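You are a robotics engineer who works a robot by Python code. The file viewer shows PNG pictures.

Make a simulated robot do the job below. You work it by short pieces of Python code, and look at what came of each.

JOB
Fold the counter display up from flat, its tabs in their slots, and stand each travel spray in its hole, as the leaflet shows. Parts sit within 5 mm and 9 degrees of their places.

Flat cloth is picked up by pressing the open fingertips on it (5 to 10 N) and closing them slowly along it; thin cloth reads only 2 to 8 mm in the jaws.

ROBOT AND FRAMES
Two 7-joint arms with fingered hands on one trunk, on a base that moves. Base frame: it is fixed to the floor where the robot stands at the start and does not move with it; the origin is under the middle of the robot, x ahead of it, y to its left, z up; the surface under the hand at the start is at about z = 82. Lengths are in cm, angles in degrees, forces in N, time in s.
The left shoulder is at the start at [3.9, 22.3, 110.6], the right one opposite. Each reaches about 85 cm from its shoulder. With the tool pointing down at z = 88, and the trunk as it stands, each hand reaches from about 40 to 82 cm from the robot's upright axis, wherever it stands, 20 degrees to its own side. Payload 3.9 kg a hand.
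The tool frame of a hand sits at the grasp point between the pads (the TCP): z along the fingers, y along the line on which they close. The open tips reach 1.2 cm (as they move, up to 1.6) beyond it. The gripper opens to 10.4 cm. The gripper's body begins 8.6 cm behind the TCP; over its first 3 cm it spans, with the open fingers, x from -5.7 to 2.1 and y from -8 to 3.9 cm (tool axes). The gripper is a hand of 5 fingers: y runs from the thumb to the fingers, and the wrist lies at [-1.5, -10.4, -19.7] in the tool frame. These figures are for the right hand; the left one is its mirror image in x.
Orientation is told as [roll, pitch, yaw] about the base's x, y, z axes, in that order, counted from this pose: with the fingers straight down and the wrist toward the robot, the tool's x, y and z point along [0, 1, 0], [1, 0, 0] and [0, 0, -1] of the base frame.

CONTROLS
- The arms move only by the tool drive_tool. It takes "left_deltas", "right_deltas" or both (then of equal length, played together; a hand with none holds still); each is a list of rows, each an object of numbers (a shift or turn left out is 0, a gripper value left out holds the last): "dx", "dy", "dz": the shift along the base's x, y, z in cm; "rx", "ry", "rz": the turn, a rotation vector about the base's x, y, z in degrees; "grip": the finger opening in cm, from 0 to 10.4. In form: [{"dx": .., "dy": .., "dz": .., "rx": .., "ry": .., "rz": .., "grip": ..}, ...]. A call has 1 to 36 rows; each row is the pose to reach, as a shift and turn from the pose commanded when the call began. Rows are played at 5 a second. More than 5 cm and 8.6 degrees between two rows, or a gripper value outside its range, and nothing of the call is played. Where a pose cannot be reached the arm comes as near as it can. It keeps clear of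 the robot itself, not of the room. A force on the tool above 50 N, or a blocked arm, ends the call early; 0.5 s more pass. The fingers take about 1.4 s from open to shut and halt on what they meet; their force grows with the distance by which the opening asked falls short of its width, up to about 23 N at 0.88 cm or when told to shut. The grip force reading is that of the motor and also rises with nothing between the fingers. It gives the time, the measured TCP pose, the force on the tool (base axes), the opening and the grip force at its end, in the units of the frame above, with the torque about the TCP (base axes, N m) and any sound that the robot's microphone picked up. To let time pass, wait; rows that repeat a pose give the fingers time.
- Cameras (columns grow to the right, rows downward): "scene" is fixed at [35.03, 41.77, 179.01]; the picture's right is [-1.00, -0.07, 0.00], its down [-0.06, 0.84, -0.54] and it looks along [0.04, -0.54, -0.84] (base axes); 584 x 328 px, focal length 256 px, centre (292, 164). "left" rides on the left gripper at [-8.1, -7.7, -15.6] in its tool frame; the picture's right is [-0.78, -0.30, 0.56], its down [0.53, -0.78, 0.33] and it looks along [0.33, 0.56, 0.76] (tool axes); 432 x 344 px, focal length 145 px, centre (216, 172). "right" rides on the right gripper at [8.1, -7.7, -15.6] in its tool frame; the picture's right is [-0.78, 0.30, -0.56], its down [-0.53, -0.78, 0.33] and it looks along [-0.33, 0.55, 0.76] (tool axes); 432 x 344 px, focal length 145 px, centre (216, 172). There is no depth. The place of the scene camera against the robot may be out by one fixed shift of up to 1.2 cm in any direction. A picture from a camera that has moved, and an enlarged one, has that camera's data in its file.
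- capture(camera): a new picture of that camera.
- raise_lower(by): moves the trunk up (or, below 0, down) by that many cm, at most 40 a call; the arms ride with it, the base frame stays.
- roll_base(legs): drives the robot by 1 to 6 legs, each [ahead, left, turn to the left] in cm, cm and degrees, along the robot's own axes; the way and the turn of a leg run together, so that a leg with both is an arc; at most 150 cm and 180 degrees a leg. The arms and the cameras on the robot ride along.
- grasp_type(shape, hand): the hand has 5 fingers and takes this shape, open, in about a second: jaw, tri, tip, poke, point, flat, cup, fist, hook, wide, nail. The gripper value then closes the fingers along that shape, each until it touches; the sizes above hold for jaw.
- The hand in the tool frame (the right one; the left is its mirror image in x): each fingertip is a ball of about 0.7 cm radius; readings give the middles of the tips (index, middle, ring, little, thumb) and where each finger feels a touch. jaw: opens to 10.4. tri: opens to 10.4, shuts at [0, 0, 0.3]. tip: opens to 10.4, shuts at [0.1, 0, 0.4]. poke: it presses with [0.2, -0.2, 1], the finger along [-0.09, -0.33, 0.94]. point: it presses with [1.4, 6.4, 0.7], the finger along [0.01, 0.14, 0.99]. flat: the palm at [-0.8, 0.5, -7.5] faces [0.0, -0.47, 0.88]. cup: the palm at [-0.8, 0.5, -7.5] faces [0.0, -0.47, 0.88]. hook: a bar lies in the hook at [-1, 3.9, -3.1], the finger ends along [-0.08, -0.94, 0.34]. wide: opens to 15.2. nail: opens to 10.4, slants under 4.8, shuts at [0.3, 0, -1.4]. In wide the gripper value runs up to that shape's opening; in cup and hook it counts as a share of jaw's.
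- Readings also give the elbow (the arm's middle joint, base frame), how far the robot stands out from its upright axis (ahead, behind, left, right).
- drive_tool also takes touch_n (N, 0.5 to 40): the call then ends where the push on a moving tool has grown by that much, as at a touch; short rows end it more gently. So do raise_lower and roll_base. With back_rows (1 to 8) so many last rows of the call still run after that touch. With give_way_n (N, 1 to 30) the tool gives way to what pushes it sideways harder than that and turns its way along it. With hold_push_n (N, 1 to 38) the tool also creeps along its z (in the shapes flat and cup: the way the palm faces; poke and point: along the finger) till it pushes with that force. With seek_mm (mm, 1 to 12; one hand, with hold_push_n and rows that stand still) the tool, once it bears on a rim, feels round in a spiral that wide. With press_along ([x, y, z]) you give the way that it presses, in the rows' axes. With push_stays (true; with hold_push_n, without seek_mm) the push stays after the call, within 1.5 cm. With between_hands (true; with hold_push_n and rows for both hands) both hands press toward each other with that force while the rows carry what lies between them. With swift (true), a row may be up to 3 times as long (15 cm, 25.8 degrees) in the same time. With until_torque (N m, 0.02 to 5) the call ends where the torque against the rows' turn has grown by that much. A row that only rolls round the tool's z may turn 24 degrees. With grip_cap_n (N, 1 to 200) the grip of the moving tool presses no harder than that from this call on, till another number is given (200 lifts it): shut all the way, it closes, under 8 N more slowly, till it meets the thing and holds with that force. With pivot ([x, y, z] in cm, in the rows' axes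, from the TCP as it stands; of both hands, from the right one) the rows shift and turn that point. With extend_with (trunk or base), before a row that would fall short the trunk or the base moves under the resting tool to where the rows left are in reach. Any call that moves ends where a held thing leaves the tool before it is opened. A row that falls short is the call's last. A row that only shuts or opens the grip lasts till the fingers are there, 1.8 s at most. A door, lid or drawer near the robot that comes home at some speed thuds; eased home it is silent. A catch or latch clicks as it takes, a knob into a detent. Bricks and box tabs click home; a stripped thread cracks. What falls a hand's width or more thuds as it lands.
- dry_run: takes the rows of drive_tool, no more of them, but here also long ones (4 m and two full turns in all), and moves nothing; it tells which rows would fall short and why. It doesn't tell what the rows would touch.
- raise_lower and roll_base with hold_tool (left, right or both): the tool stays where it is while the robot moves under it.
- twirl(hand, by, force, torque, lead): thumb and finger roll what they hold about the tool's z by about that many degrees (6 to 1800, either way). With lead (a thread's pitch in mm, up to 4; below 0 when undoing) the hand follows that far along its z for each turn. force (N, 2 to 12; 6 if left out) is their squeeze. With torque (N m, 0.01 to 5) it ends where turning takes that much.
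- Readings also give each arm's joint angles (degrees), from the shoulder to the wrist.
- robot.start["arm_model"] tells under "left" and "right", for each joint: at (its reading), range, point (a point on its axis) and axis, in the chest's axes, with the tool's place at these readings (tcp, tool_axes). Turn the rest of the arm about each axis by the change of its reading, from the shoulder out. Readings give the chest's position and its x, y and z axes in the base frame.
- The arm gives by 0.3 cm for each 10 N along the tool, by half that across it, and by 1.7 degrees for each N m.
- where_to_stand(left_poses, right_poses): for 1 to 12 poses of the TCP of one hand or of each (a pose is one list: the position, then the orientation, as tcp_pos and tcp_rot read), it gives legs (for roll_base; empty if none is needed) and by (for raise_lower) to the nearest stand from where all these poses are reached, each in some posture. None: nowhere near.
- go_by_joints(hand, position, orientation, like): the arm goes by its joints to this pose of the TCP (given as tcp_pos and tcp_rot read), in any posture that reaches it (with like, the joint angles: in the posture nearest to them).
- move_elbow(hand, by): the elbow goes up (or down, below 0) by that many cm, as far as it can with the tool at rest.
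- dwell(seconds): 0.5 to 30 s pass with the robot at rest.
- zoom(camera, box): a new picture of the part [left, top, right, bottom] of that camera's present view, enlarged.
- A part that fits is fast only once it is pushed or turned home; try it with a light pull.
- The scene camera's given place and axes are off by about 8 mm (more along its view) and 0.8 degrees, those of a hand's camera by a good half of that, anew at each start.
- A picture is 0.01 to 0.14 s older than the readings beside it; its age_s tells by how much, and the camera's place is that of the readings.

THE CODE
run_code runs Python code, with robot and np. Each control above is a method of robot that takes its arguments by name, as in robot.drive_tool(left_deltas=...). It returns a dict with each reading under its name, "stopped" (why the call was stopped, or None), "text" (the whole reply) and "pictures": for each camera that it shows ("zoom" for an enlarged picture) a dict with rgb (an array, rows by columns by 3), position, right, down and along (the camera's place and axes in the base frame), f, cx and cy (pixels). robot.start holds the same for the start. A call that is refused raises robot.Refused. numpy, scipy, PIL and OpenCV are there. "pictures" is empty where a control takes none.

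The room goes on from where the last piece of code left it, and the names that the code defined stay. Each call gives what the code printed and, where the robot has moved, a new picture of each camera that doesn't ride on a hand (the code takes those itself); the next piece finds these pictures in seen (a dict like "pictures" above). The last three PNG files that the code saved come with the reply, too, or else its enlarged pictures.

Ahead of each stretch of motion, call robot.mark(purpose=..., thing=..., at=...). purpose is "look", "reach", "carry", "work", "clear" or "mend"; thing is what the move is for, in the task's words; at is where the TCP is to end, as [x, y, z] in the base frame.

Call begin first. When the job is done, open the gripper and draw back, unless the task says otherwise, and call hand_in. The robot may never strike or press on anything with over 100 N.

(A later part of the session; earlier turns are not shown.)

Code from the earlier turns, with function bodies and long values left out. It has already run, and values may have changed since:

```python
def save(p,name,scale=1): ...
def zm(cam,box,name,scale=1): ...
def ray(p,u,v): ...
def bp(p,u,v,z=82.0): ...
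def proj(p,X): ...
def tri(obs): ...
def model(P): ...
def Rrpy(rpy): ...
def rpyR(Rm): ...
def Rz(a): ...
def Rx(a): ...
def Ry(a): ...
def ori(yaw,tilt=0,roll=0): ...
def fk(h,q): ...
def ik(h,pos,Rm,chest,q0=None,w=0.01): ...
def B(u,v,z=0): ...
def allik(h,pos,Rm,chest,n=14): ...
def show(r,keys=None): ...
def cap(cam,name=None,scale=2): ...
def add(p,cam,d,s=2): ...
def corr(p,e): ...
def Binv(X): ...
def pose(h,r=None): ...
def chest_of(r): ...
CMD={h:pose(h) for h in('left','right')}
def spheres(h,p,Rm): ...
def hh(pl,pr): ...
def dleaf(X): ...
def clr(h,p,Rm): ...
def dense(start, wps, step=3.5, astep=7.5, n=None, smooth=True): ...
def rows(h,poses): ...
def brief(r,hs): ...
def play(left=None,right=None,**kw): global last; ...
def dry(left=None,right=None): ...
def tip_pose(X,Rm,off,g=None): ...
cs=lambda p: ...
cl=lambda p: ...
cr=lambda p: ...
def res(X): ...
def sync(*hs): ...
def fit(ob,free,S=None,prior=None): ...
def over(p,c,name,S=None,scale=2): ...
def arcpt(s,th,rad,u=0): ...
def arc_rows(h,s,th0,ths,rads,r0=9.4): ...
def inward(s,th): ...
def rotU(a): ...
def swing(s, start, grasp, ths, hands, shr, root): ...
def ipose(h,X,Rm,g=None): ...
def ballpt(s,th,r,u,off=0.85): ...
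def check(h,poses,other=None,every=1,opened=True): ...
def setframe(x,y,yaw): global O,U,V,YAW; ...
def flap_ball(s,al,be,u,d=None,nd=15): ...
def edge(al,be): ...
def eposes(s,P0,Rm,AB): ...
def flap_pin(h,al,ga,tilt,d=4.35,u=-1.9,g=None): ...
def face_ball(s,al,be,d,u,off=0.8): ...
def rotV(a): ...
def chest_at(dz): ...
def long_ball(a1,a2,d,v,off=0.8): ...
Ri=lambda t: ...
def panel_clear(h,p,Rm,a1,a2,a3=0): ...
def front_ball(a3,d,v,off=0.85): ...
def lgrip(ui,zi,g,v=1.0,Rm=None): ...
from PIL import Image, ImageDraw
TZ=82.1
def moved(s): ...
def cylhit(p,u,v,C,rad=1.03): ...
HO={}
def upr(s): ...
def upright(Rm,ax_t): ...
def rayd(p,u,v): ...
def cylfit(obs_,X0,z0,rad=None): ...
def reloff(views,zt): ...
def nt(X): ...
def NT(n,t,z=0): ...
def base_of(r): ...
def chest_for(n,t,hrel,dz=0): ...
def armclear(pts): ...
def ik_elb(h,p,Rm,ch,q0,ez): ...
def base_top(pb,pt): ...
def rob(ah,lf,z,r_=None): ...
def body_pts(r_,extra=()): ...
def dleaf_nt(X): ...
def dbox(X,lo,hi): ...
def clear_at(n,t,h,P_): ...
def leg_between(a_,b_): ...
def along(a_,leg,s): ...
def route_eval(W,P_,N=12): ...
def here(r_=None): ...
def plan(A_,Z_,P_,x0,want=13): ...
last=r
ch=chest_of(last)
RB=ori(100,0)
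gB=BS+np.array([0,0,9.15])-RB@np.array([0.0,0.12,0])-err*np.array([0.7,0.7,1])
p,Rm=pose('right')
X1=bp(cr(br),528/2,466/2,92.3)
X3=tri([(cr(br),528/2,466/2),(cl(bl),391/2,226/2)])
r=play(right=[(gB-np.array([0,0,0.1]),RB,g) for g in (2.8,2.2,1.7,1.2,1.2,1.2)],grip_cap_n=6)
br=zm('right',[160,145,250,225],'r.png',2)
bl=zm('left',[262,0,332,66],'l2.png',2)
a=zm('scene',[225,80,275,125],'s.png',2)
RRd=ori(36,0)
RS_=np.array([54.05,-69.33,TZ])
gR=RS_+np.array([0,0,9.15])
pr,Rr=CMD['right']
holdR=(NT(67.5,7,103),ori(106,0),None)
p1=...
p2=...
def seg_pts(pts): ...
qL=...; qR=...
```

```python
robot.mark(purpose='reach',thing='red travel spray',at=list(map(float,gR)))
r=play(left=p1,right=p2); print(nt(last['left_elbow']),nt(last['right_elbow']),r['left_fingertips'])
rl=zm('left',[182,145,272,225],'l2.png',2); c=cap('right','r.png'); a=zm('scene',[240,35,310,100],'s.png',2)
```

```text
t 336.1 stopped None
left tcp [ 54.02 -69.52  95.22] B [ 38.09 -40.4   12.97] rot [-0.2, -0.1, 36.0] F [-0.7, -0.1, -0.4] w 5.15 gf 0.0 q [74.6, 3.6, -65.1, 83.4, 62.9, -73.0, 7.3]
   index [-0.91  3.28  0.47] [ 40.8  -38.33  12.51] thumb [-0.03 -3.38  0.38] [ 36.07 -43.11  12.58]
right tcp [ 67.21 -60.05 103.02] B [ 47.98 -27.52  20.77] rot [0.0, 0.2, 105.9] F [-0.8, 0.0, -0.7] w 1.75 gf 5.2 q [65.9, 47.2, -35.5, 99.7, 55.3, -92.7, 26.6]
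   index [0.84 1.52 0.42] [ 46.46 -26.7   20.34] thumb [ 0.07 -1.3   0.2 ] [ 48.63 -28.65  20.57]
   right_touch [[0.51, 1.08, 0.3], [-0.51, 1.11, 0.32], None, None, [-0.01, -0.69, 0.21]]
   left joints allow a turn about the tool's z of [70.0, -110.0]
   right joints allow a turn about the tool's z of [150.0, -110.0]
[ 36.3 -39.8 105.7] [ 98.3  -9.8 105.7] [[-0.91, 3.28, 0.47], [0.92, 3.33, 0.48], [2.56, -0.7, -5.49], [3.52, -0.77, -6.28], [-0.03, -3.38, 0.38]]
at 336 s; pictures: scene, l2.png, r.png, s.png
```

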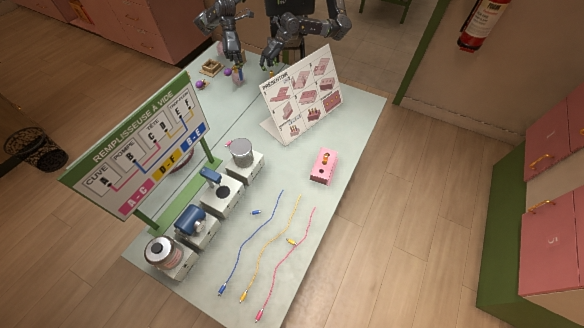

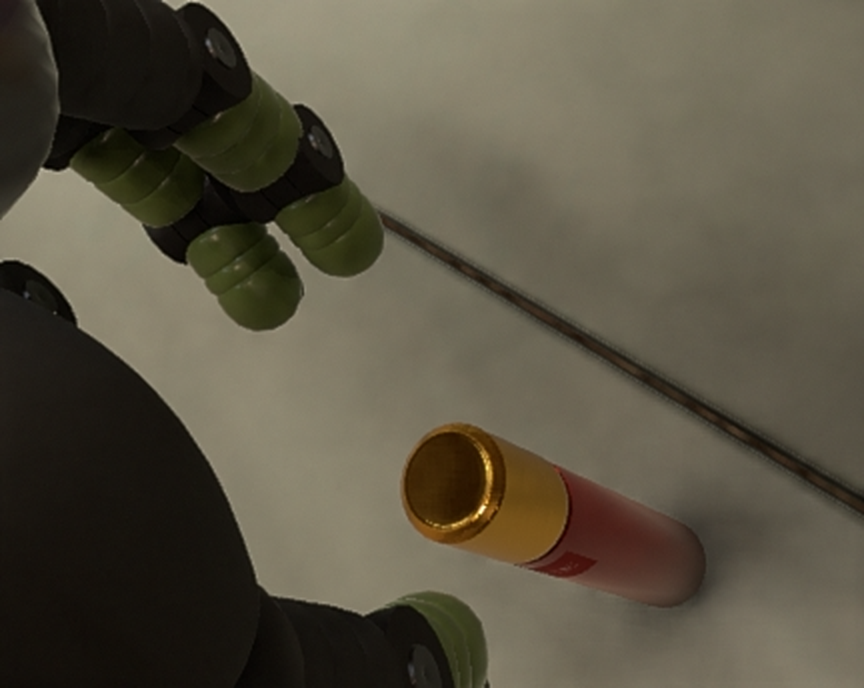

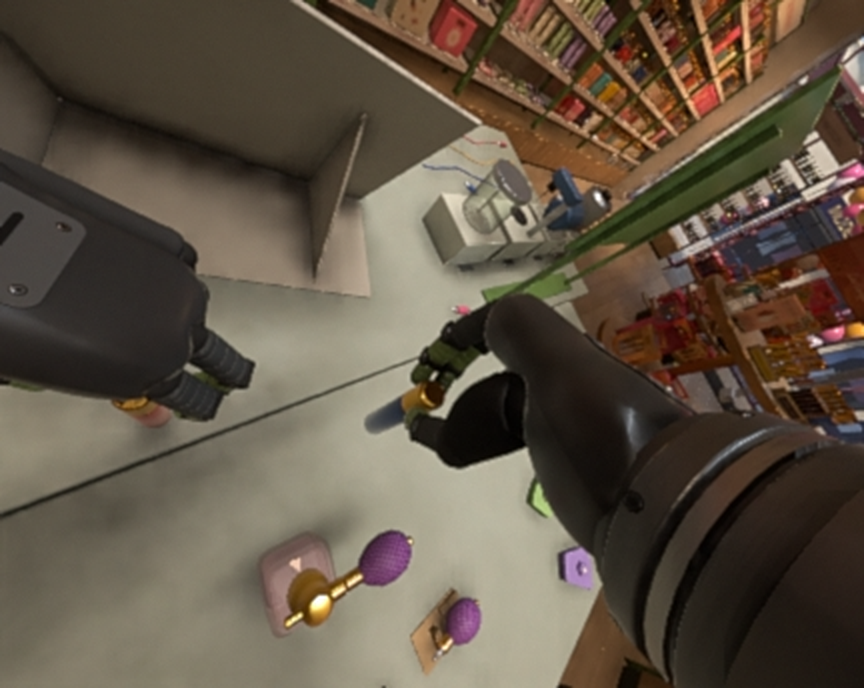

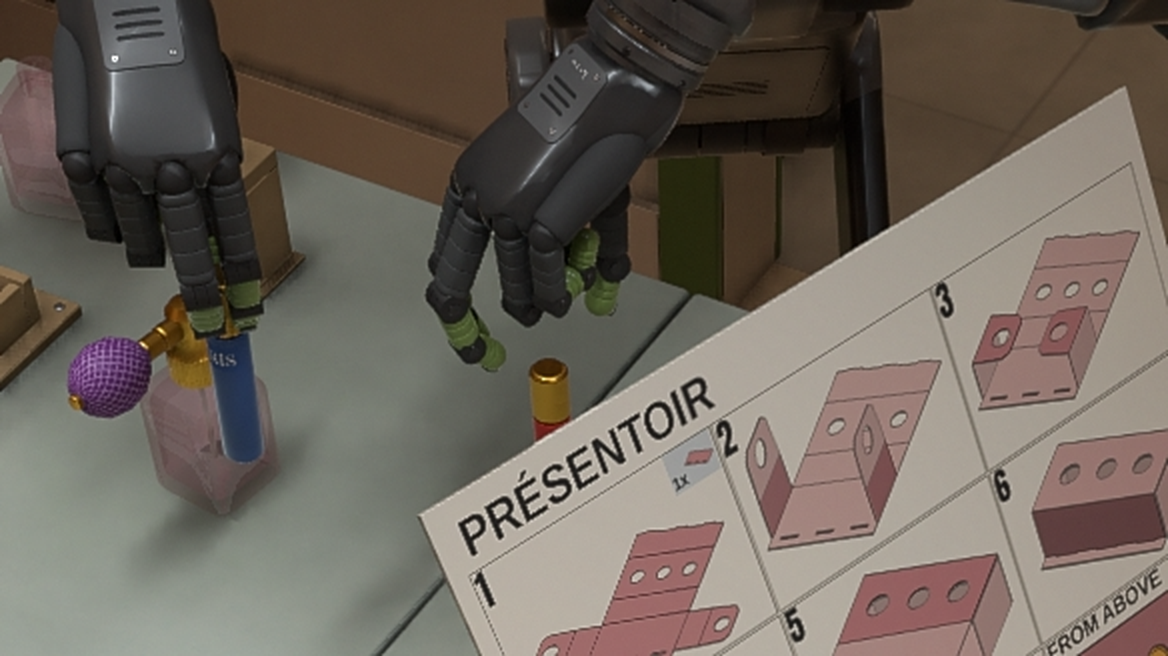

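```python
p,Rm=pose('left')
X1=bp(cl(rl),447/2,480/2,92.33); X2=bp(cl(rl),666/2,564/2,82.35); print(X1,X2,Rm.T@(X1-p),Rm.T@(X2-p))
RS_=np.array([*((X1+X2)/2)[:2],TZ]); err=p-CMD['left'][0]; print('err',err)
gR=RS_+np.array([0,0,9.15])-RRd@np.array([0.05,0.1,0])-err*np.array([0.7,0.7,1])
p1=[(gR+np.array([0,0,d]),RRd,g) for d,g in ((3.0,4.9),(1.8,4.6),(0.8,4.2),(0.2,3.8),(0,3.4))]
r=play(left=p1); p,Rm=pose('left'); print('axis in tool',Rm.T@(RS_+np.array([0,0,8.7])-p),r['left_fingertips'])
rl=zm('left',[175,140,275,230],'l2.png',2); a=zm('scene',[255,55,290,88],'s.png',2)
```

```text
[ 54.1  -69.39  92.33] [ 54.03 -69.49  82.35] [0.07 0.13 2.89] [ 0.06  0.   12.87]
err [-0.03 -0.19 -0.03]
t 337.5 stopped None
left tcp [ 54.03 -69.35  91.27] B [ 38.05 -40.23   9.02] rot [-0.2, -0.1, 36.0] F [-0.5, -0.6, -0.4] w 3.76 gf 0.1 q [71.6, 4.4, -68.2, 82.8, 61.0, -68.7, 6.7]
   index [-0.83  2.45  0.33] [ 40.19 -38.78   8.7 ] thumb [-0.03 -2.43  0.28] [ 36.6  -42.18   8.74]
   right_touch [[0.61, 1.13, 0.32], [-0.56, 1.1, 0.28], None, None, [-0.13, -0.75, 0.2]]
   left joints allow a turn about the tool's z of [70.0, -110.0]
axis in tool [-0.09 -0.03  0.47] [[-0.83, 2.45, 0.33], [0.95, 2.61, 0.29], [2.5, -0.69, -5.68], [3.59, -0.94, -6.2], [-0.03, -2.43, 0.28]]
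at 338 s; pictures: scene, l2.png, s.png
```

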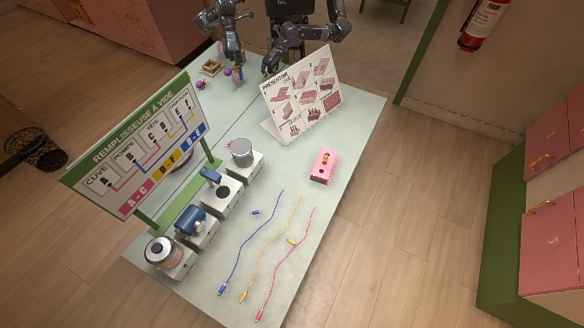

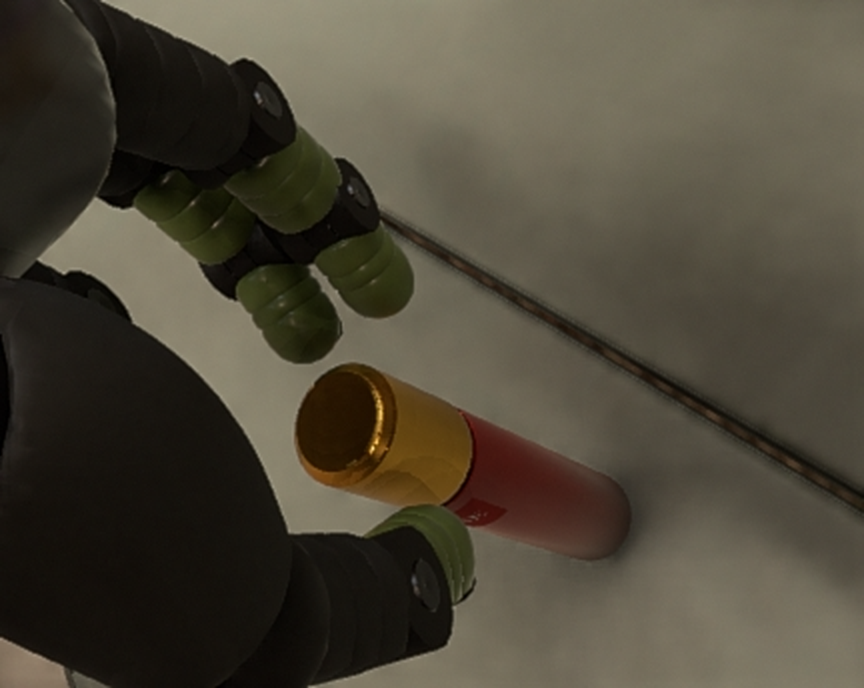

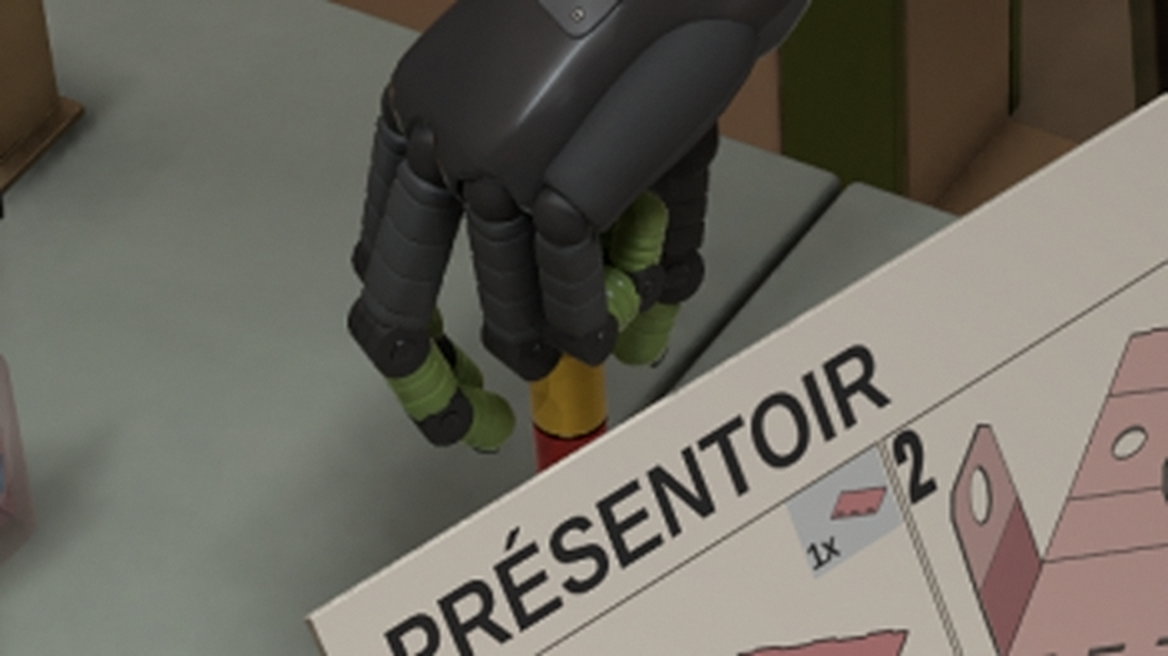

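```python
gR=gR+RRd@np.array([-0.03,-0.15,0])
r=play(left=[(gR,RRd,g) for g in (2.8,2.2,1.7,1.2,1.2,1.2)],grip_cap_n=6); print(r['left_fingertips'])
rl=zm('left',[175,140,275,230],'l2.png',2)
```

```text
t 340.0 stopped None
left tcp [ 53.96 -69.43  91.2 ] B [ 38.   -40.33   8.95] rot [-0.2, -0.1, 36.0] F [-0.2, 1.0, 0.9] w 1.52 gf 6.0 q [71.5, 4.6, -68.2, 83.2, 61.0, -68.8, 6.8]
   index [-0.89  1.4   0.39] [ 39.56 -39.75   8.57] thumb [ 0.02 -1.4   0.27] [ 37.14 -41.43   8.68]
   left_mean force [0.05, 0.11, 0.29]
   left_touch [[-0.4, 1.02, 0.41], [0.62, 1.08, 0.39], None, None, [0.09, -0.76, 0.28]]
   right_mean force [0.21, -0.2, -0.33]
   right_touch [[0.41, 1.02, 0.39], [-0.6, 1.06, 0.33], None, None, [-0.07, -0.76, 0.32]]
   left joints allow a turn about the tool's z of [70.0, -110.0]
[[-0.89, 1.4, 0.39], [0.82, 1.5, 0.33], [2.47, -0.74, -6.29], [3.58, -0.7, -6.81], [0.02, -1.4, 0.27]]
at 340 s; pictures: scene, l2.png
```

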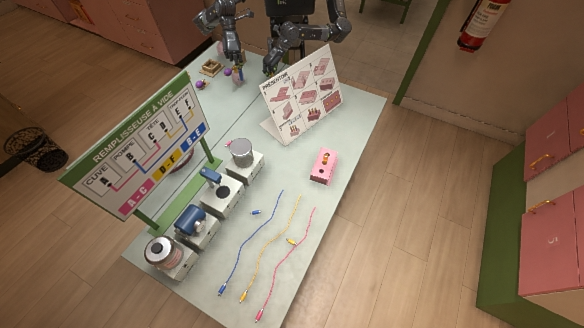

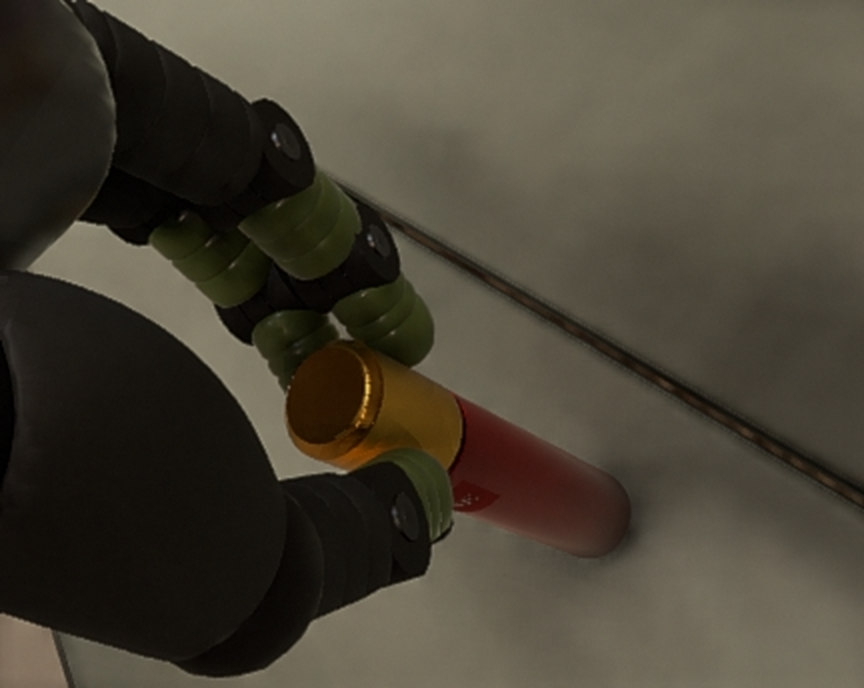

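```python
h0=base_of(last)[1]
TLp=(rob(43,8,103),ori(h0-18,0),None); TRp=(rob(43,-17,103),ori(h0+15,0),None)
p1=[(gR+np.array([0,0,d]),RRd,None) for d in (0.7,2.2)]+dense((gR+np.array([0,0,2.2]),RRd,None),[(gR+np.array([-2,-2.5,6]),ori(42),None),TLp],step=3.4,astep=6)
n=len(p1)
p2=[(*CMD['right'],None)]*4+dense((*CMD['right'],None),[TRp],n=n-4)
qL=np.array(last['left_joint angles']); qR=np.array(last['right_joint angles'])
for i,(x,y) in enumerate(zip(p1,p2)):
    qL,e1,ptsL=ik_elb('left',x[0],x[1],ch,qL,106); qR,e2,ptsR=ik_elb('right',y[0],y[1],ch,qR,105)
    print(i,nt(x[0]),nt(y[0]),'hh',hh(x[:2],y[:2])[0],'leaf',armclear(ptsL),clr('left',x[0],x[1])[1],round(dleaf(x[0]-np.array([0,0,8])),1),round(e1+e2,2))
dry(left=p1,right=p2)
```

```text
0 [58.9 -7.4 92. ] [ 67.5   7.  103. ] hh 11.9 leaf 12.4 12.4 29.6 0.0
1 [58.9 -7.4 93.5] [ 67.5   7.  103. ] hh 11.1 leaf 12.4 13.1 28.9 0.0
2 [58.7 -8.3 94.6] [ 67.5   7.  103. ] hh 10.9 leaf 12.8 13.9 28.4 0.0
3 [ 58.2 -10.   96.7] [ 67.5   7.  103. ] hh 10.5 leaf 13.6 14.6 27.5 0.0
4 [ 56.4 -12.   97.9] [ 67.2   5.8 103. ] hh 11.1 leaf 14.4 13.5 26.0 0.0
5 [ 54.3 -13.9  98.7] [ 66.8   3.6 103. ] hh 11.2 leaf 15.3 12.1 24.4 0.0
6 [ 52.2 -15.9  99.5] [ 66.2   0.9 103. ] hh 10.0 leaf 16.4 10.9 22.7 0.0
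7 [ 50.  -17.9 100.3] [ 65.6  -1.7 103. ] hh 8.9 leaf 17.2 9.7 21.1 0.0
8 [ 47.9 -19.8 101.1] [ 65.   -4.3 103. ] hh 8.0 leaf 17.3 8.5 19.5 0.0
9 [ 45.7 -21.8 101.9] [ 64.5  -7.  103. ] hh 7.4 leaf 17.7 7.0 17.9 0.0
10 [ 43.9 -23.5 102.6] [ 64.   -9.2 103. ] hh 7.1 leaf 18.3 5.9 16.5 0.0
11 [ 43.  -24.3 103. ] [ 63.7 -10.4 103. ] hh 7.1 leaf 18.7 5.5 15.9 0.0
every row is in reach
left fingertips at the last pose, as now bent (base frame): [[33.6, -77.4, 102.6], [31.9, -77.1, 102.6], [30.0, -79.0, 109.3], [28.9, -78.9, 109.8], [32.4, -80.1, 102.7]]
right fingertips at the last pose, as now bent (base frame): [[55.5, -73.4, 102.6], [57.0, -72.5, 102.7], [59.3, -73.6, 109.5], [60.5, -73.3, 110.0], [57.4, -75.5, 102.7]]
at 340 s; pictures: scene
```

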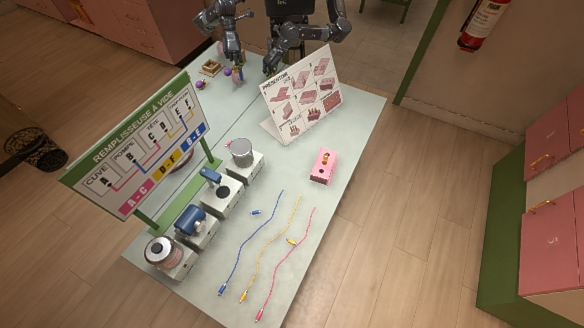

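```python
robot.mark(purpose='carry',thing='red and blue travel sprays',at=list(map(float,HO['L']+np.array([0,0,4.5]))))
r=play(left=p1,right=p2)
ex=[(pose(h)[0]-np.array([0,0,d]),1.2) for h in ('left','right') for d in (4,8.5)]
P_=body_pts(last,ex); print(last['stands out'])
Zb=np.array([-38,4,21.])
W=[here(),np.array([56,-80,91.]),np.array([17,-69,81.]),np.array([-37,-20,12.]),Zb]
legs,C=route_eval(W,P_,24); print(np.round(legs,1)); print({k:(round(float(min(c_[k] for q,c_ in C)),1),min(C,key=lambda x:x[1][k])[0].round(0).tolist()) for k in C[0][1]})
b=cap('left','l.png'); c=cap('right','r.png')
```

```text
t 343.3 stopped None
left tcp [ 32.38 -78.55 103.03] B [ 19.97 -55.29  20.78] rot [0.1, 0.2, 82.5] F [-0.9, 0.7, -0.2] w 1.55 gf 6.1 q [76.4, 33.9, -54.4, 124.4, 57.6, -101.7, 56.1]
   index [-0.8   1.43  0.49] [ 20.53 -53.75  20.28] thumb [-0.1  -1.44  0.34] [ 20.3  -56.69  20.44]
right tcp [ 56.9  -74.1  103.26] B [ 42.17 -43.95  21.01] rot [0.2, -0.1, 115.3] F [0.5, 0.4, -0.9] w 1.42 gf 3.9 q [67.7, 44.0, -41.7, 127.5, 60.0, -102.3, 48.0]
   index [0.84 1.46 0.38] [ 40.56 -43.43  20.64] thumb [-0.04 -1.4   0.23] [ 43.13 -44.96  20.78]
   left_touch [[-0.48, 1.02, 0.26], [0.61, 1.2, 0.27], None, None, [-0.04, -0.83, 0.34]]
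   right_touch [[0.52, 1.1, 0.43], [-0.49, 1.07, 0.34], None, None, [-0.07, -0.84, 0.3]]
   left joints allow a turn about the tool's z of [220.0, -150.0]
   right joints allow a turn about the tool's z of [140.0, -210.0]
[48.7, 38.5, 46.8, 51.9]
[[-18.3  24.4 -32.9]
 [  8.3  39.7 -10. ]
 [ -1.7  77.5 -69. ]
 [  5.9  23.3   9. ]]
{'leaf': (5.8, [73.0, -57.0, 123.0]), 'wallA': (15.3, [22.0, -71.0, 82.0]), 'wallB': (25.9, [65.0, -71.0, 105.0]), 'cab': (10.2, [-38.0, 4.0, 21.0]), 'ext': (9.1, [-10.0, -59.0, 55.0]), 'table': (7.8, [73.0, -57.0, 123.0]), 'items': (8.7, [65.0, -71.0, 105.0]), 'disp': (10.0, [-37.0, -4.0, 18.0])}
at 343 s; pictures: scene, l.png, r.png
```

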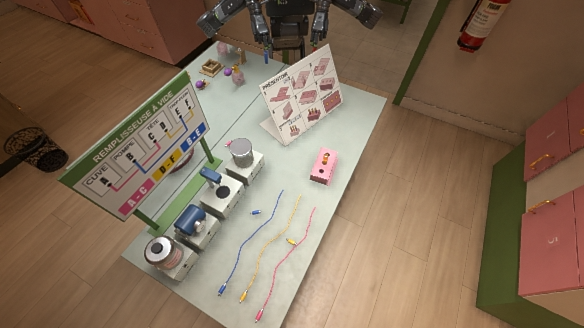

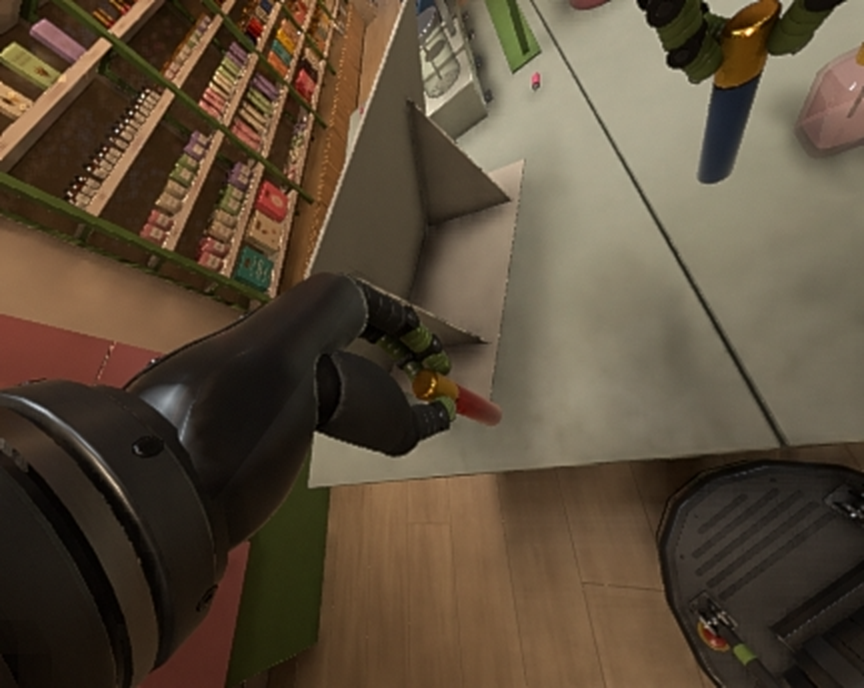

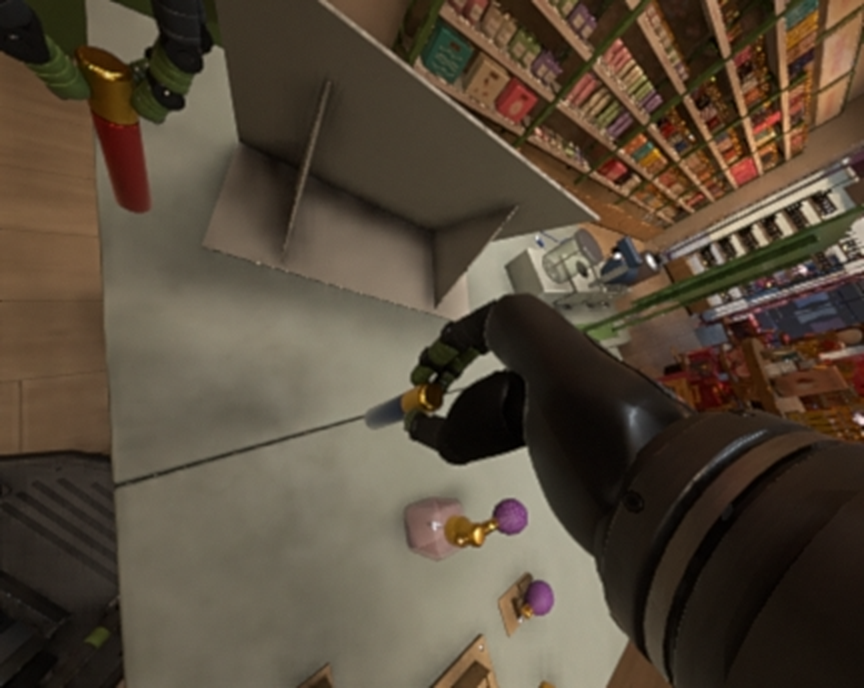

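```python
r=robot.roll_base(legs=[[float(x) for x in l] for l in legs[:2]]); last=r
print(r['t'],r['stopped'],here(),[(r[h+'_width'],r[h+'_grip_force']) for h in ('left','right')]); print({k:round(float(v),1) for k,v in clear_at(*here(),P_).items()})
W=[here(),np.array([-37,-20,12.]),Zb]
legs,C=route_eval(W,P_,24); print(np.round(legs,1)); print({k:(round(float(min(c_[k] for q,c_ in C)),1),min(C,key=lambda x:x[1][k])[0].round(0).tolist()) for k in C[0][1]})
b=cap('left','l.png'); c=cap('right','r.png')
```

```text
347.7 None [ 15.8  -67.7   79.89] [(1.66, 6.4), (1.42, 4.2)]
{'leaf': 7.2, 'wallA': 17.4, 'wallB': 76.3, 'cab': 64.3, 'ext': 18.4, 'table': 11.2, 'items': 28.9, 'disp': 45.8}
[[ -2.6  75.5 -67.9]
 [  5.9  23.3   9. ]]
{'leaf': (7.1, [13.0, -67.0, 77.0]), 'wallA': (16.4, [4.0, -65.0, 69.0]), 'wallB': (76.3, [10.0, -67.0, 74.0]), 'cab': (10.2, [-38.0, 4.0, 21.0]), 'ext': (9.7, [-10.0, -58.0, 54.0]), 'table': (8.6, [-22.0, -47.0, 40.0]), 'items': (31.4, [13.0, -67.0, 77.0]), 'disp': (10.0, [-37.0, -4.0, 18.0])}
at 348 s; pictures: scene, l.png, r.png
```

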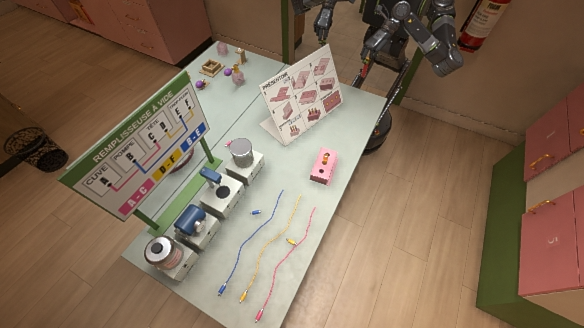

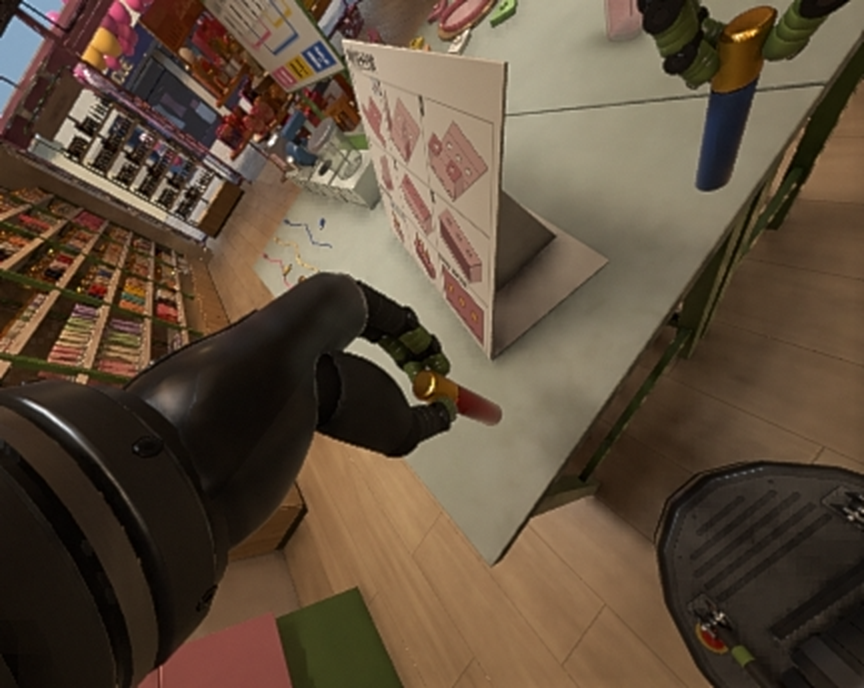

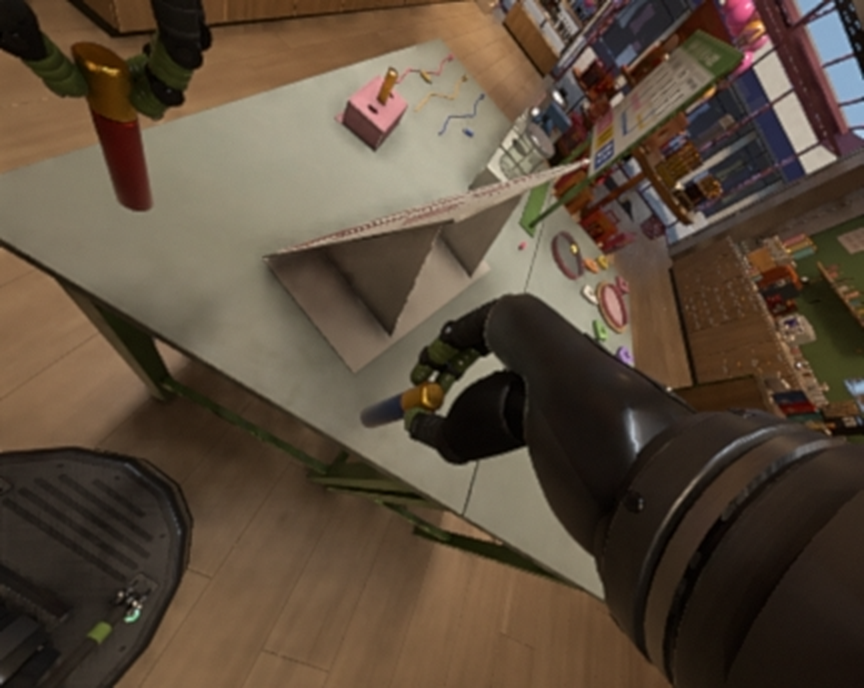

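```python
r=robot.roll_base(legs=[[float(x) for x in l] for l in legs]); last=r
print(r['t'],r['stopped'],here(),r['robot x, y, heading']); brief(r,['left','right']); print(r['left_fingertips'],r['right_fingertips'])
b=cap('left','l.png'); c=cap('right','r.png')
```

```text
354.0 None [-39.     2.1   23.29] [-32.0, -21.67, -0.3]
t 354.0 stopped None
left tcp [ 10.93 -13.63 103.08] B [-19.3    0.68  20.83] rot [0.0, -0.1, -18.1] F [-0.7, 0.2, -0.6] w 1.48 gf 6.5 q [76.1, 34.1, -54.1, 124.6, 57.7, -101.4, 56.2]
   index [-0.77  1.34  0.32] [-17.98  -0.12  20.51] thumb [-0.08 -1.44  0.3 ] [-20.74   0.64  20.53]
right tcp [ 10.67 -38.24 103.15] B [-12.45 -22.96  20.9 ] rot [-0.2, 0.1, 14.7] F [1.0, -0.4, 0.0] w 1.5 gf 5.6 q [67.8, 43.9, -41.9, 127.4, 60.1, -102.7, 48.1]
   index [0.85 1.55 0.35] [-11.57 -21.42  20.54] thumb [ 0.05 -1.28  0.37] [-13.56 -23.58  20.53]
   left_touch [[-0.45, 1.04, 0.29], [0.52, 1.05, 0.37], None, None, [0.07, -0.76, 0.39]]
   right_touch [[0.46, 1.04, 0.43], [-0.64, 1.1, 0.32], None, None, [-0.08, -0.69, 0.31]]
   cut short leg 1
[[-0.77, 1.34, 0.32], [0.96, 1.38, 0.33], [2.5, -0.39, -6.6], [3.69, -0.64, -7.03], [-0.08, -1.44, 0.3]] [[0.85, 1.55, 0.35], [-0.92, 1.5, 0.43], [-2.59, -0.49, -6.53], [-3.78, -0.6, -6.98], [0.05, -1.28, 0.37]]
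at 354 s; pictures: scene, l.png, r.png
```

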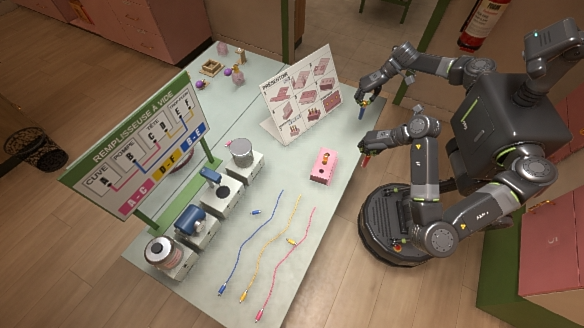

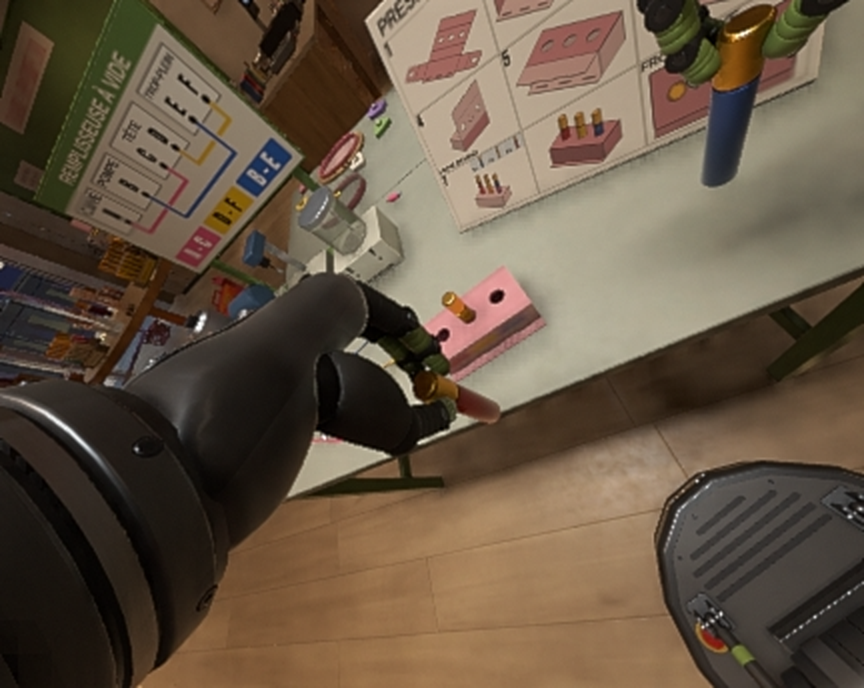

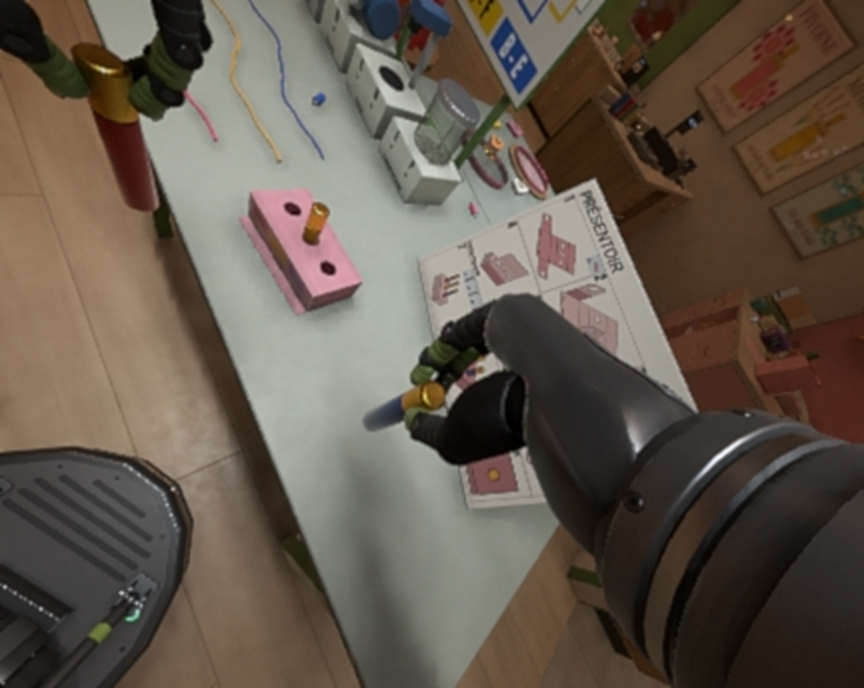

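```python
print(last['text'])
sl_r=zm('left',[200,175,260,223],'l2.png',2); sr_r=zm('right',[15,10,115,115],'r.png',2); 
sr_b=zm('right',[172,178,232,226],'r2.png',2); sl_b=zm('left',[310,0,420,100],'l3.png',2)
im=Image.new('RGB',(1728,1376))
for i,f_ in enumerate(['l2.png','r.png','r2.png','l3.png']): im.paste(Image.open(f_),((i%2)*864,(i//2)*688))
import os
for f_ in ['l2.png','r.png','r2.png','l3.png']: os.remove(f_)
im.save('m.png')
```

```text
t: 354.0
left_tcp_pos: [10.93, -13.63, 103.08]
left_tcp_rot: [0.0, -0.1, -18.1]
left_ft_force: [-0.7, 0.2, -0.6]
left_moment: [0.01, 0.0, -0.03]
left_width: 1.48
left_grip_force: 6.5
left_shape: tri
left_fingertips: [[-0.77, 1.34, 0.32], [0.96, 1.38, 0.33], [2.5, -0.39, -6.6], [3.69, -0.64, -7.03], [-0.08, -1.44, 0.3]]
left_touch: [[-0.45, 1.04, 0.29], [0.52, 1.05, 0.37], -, -, [0.07, -0.76, 0.39]]
left_joint angles: [76.1, 34.1, -54.1, 124.6, 57.7, -101.4, 56.2]
left_elbow: [-1.99, 17.53, 107.85]
right_tcp_pos: [10.67, -38.24, 103.15]
right_tcp_rot: [-0.2, 0.1, 14.7]
right_ft_force: [1.0, -0.4, 0.0]
right_moment: [0.02, 0.03, -0.02]
right_width: 1.5
right_grip_force: 5.6
right_shape: tri
right_fingertips: [[0.85, 1.55, 0.35], [-0.92, 1.5, 0.43], [-2.59, -0.49, -6.53], [-3.78, -0.6, -6.98], [0.05, -1.28, 0.37]]
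right_touch: [[0.46, 1.04, 0.43], [-0.64, 1.1, 0.32], -, -, [-0.08, -0.69, 0.31]]
right_joint angles: [67.8, 43.9, -41.9, 127.4, 60.1, -102.7, 48.1]
right_elbow: [-6.99, -65.78, 106.01]
trunk travel left (down, up): [-26.8, 12.4]
robot x, y, heading: [-32.0, -21.67, -0.3]
stands out: [48.6, 38.5, 46.9, 51.8]
chest position: [-33.31, -21.92, 115.2]
chest axes: [[0.9983, -0.0043, -0.0578], [0.0043, 1.0, 0.0007], [0.0578, -0.0009, 0.9983]]
cut short: leg 1
at 354 s; pictures: m.png
```

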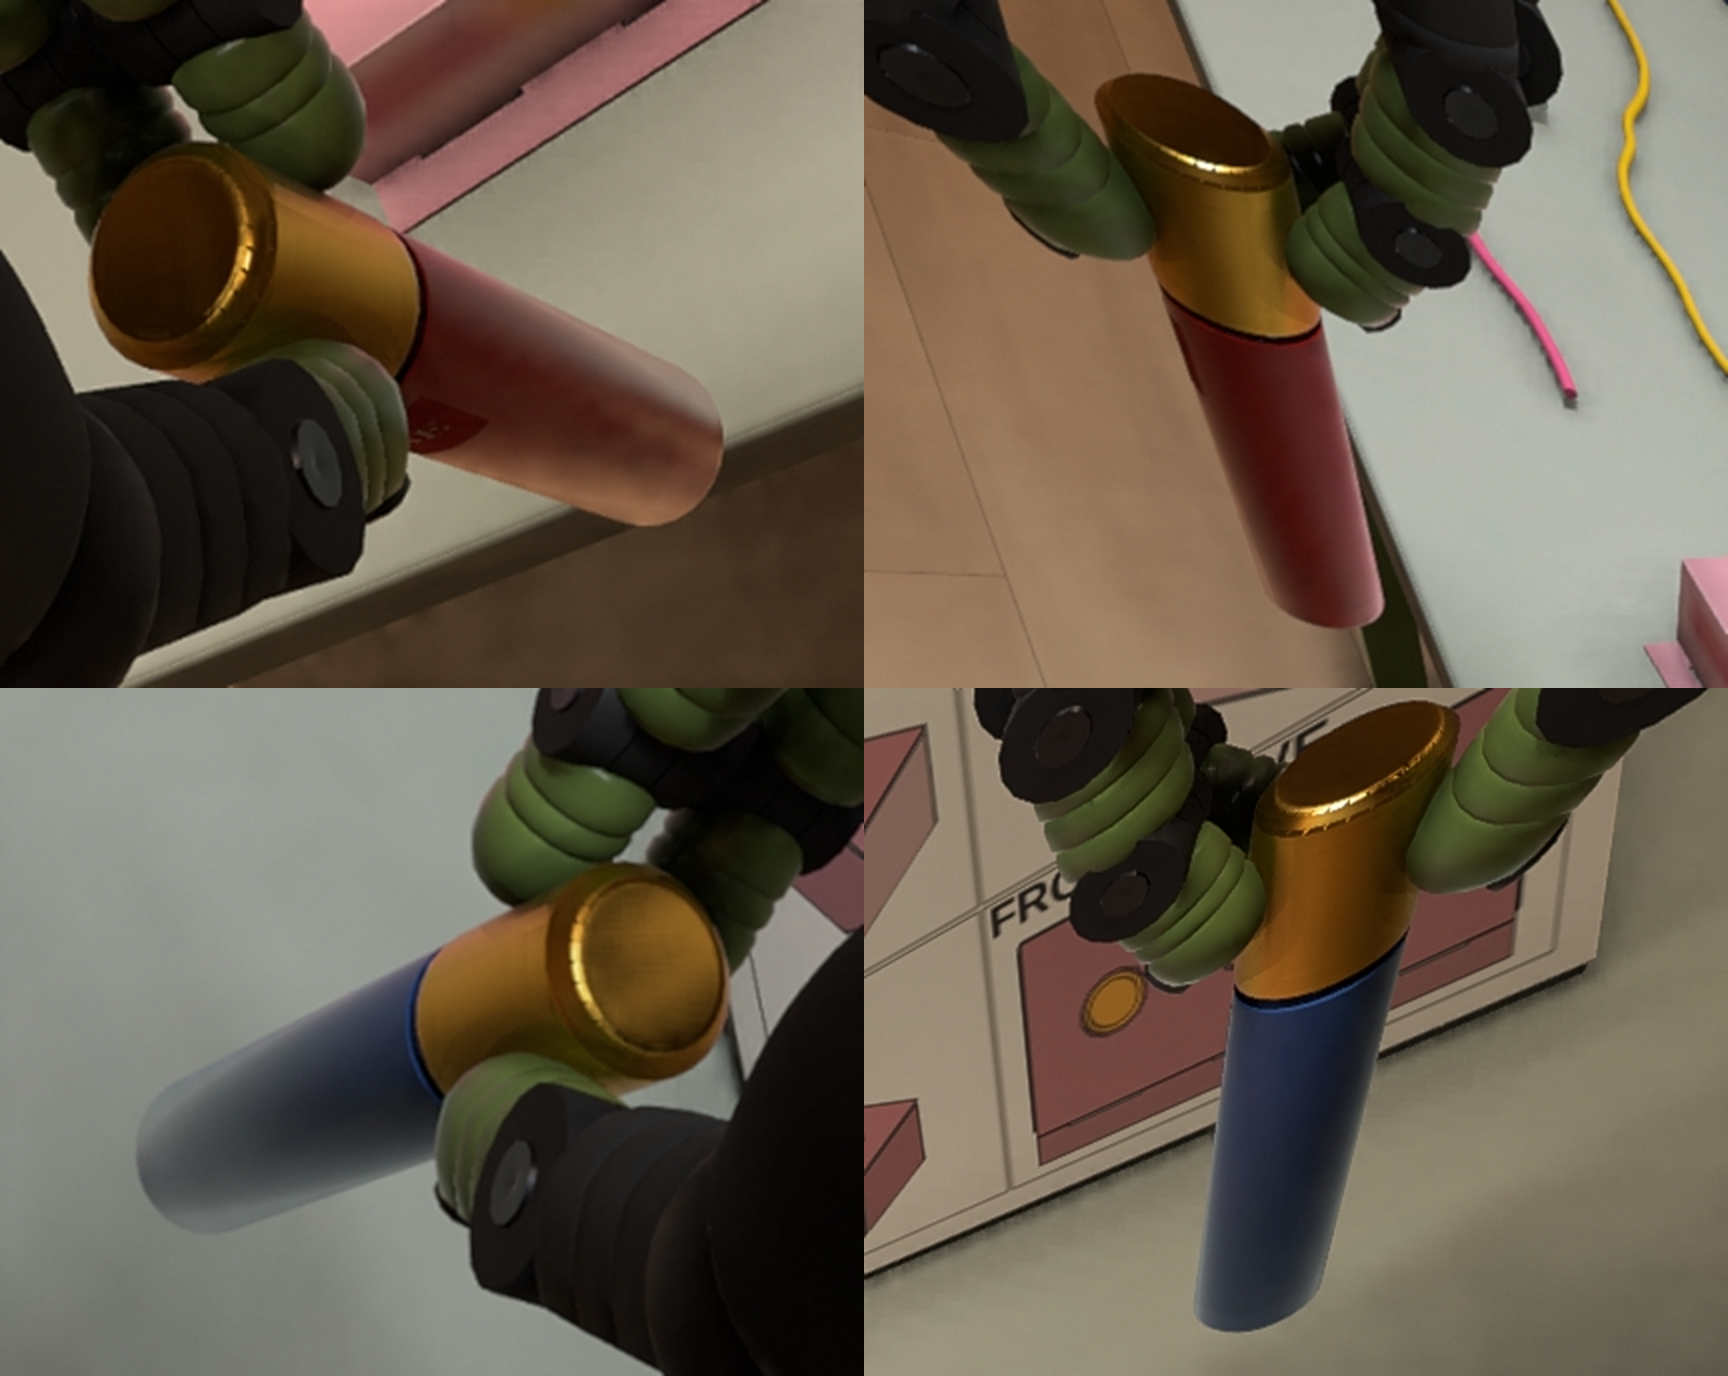

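```python
INH={}
for h,top,bot in (('left',[(cl(sl_r),166,248),(cr(sr_r),327,122)],[(cl(sl_r),650,440),(cr(sr_r),460,592)]),('right',[(cr(sr_b),651,277),(cl(sl_b),497,69)],[(cr(sr_b),213,460),(cl(sl_b),395,604)])):
    T,e1=tri([(p_,u/2,v/2) for p_,u,v in top]); Bo,e2=tri([(p_,u/2,v/2) for p_,u,v in bot]); p,Rm=pose(h)
    ax_=Rm.T@(Bo-T); L_=np.linalg.norm(ax_); ax_/=L_
    INH[h]=(ax_,Rm.T@(T-p)+ax_*10.15); print(h,Rm.T@(T-p),Rm.T@(Bo-p),round(L_,2),ax_,np.round(e1+e2,2))
p,Rm=pose('left'); Cn=p+Rm@(INH['left'][1]-INH['left'][0]*6.3)
print([cylhit(cl(sl_r),u/2,v/2,Cn) for u,v in [(449,424),(470,416),(430,398)]], last['left_tcp_rot'])
a2=zm('scene',[305,142,345,188],'s.png',2); full=cap('scene','sc.png')
```

```text
left [ 0.09  0.36 -1.07] [-0.04  0.2   8.72] 9.79 [-0.01 -0.02  1.  ] [0.04 0.04 0.02 0.02]
right [ 0.08  0.39 -1.22] [0.03 0.13 8.49] 9.71 [-0.   -0.03  1.  ] [0.   0.   0.08 0.08]
[(172.0, 100.29, np.True_), (181.1, 100.1, np.True_), (183.1, 100.96, np.True_)] [0.0, -0.1, -18.1]
at 354 s; pictures: s.png, sc.png
```

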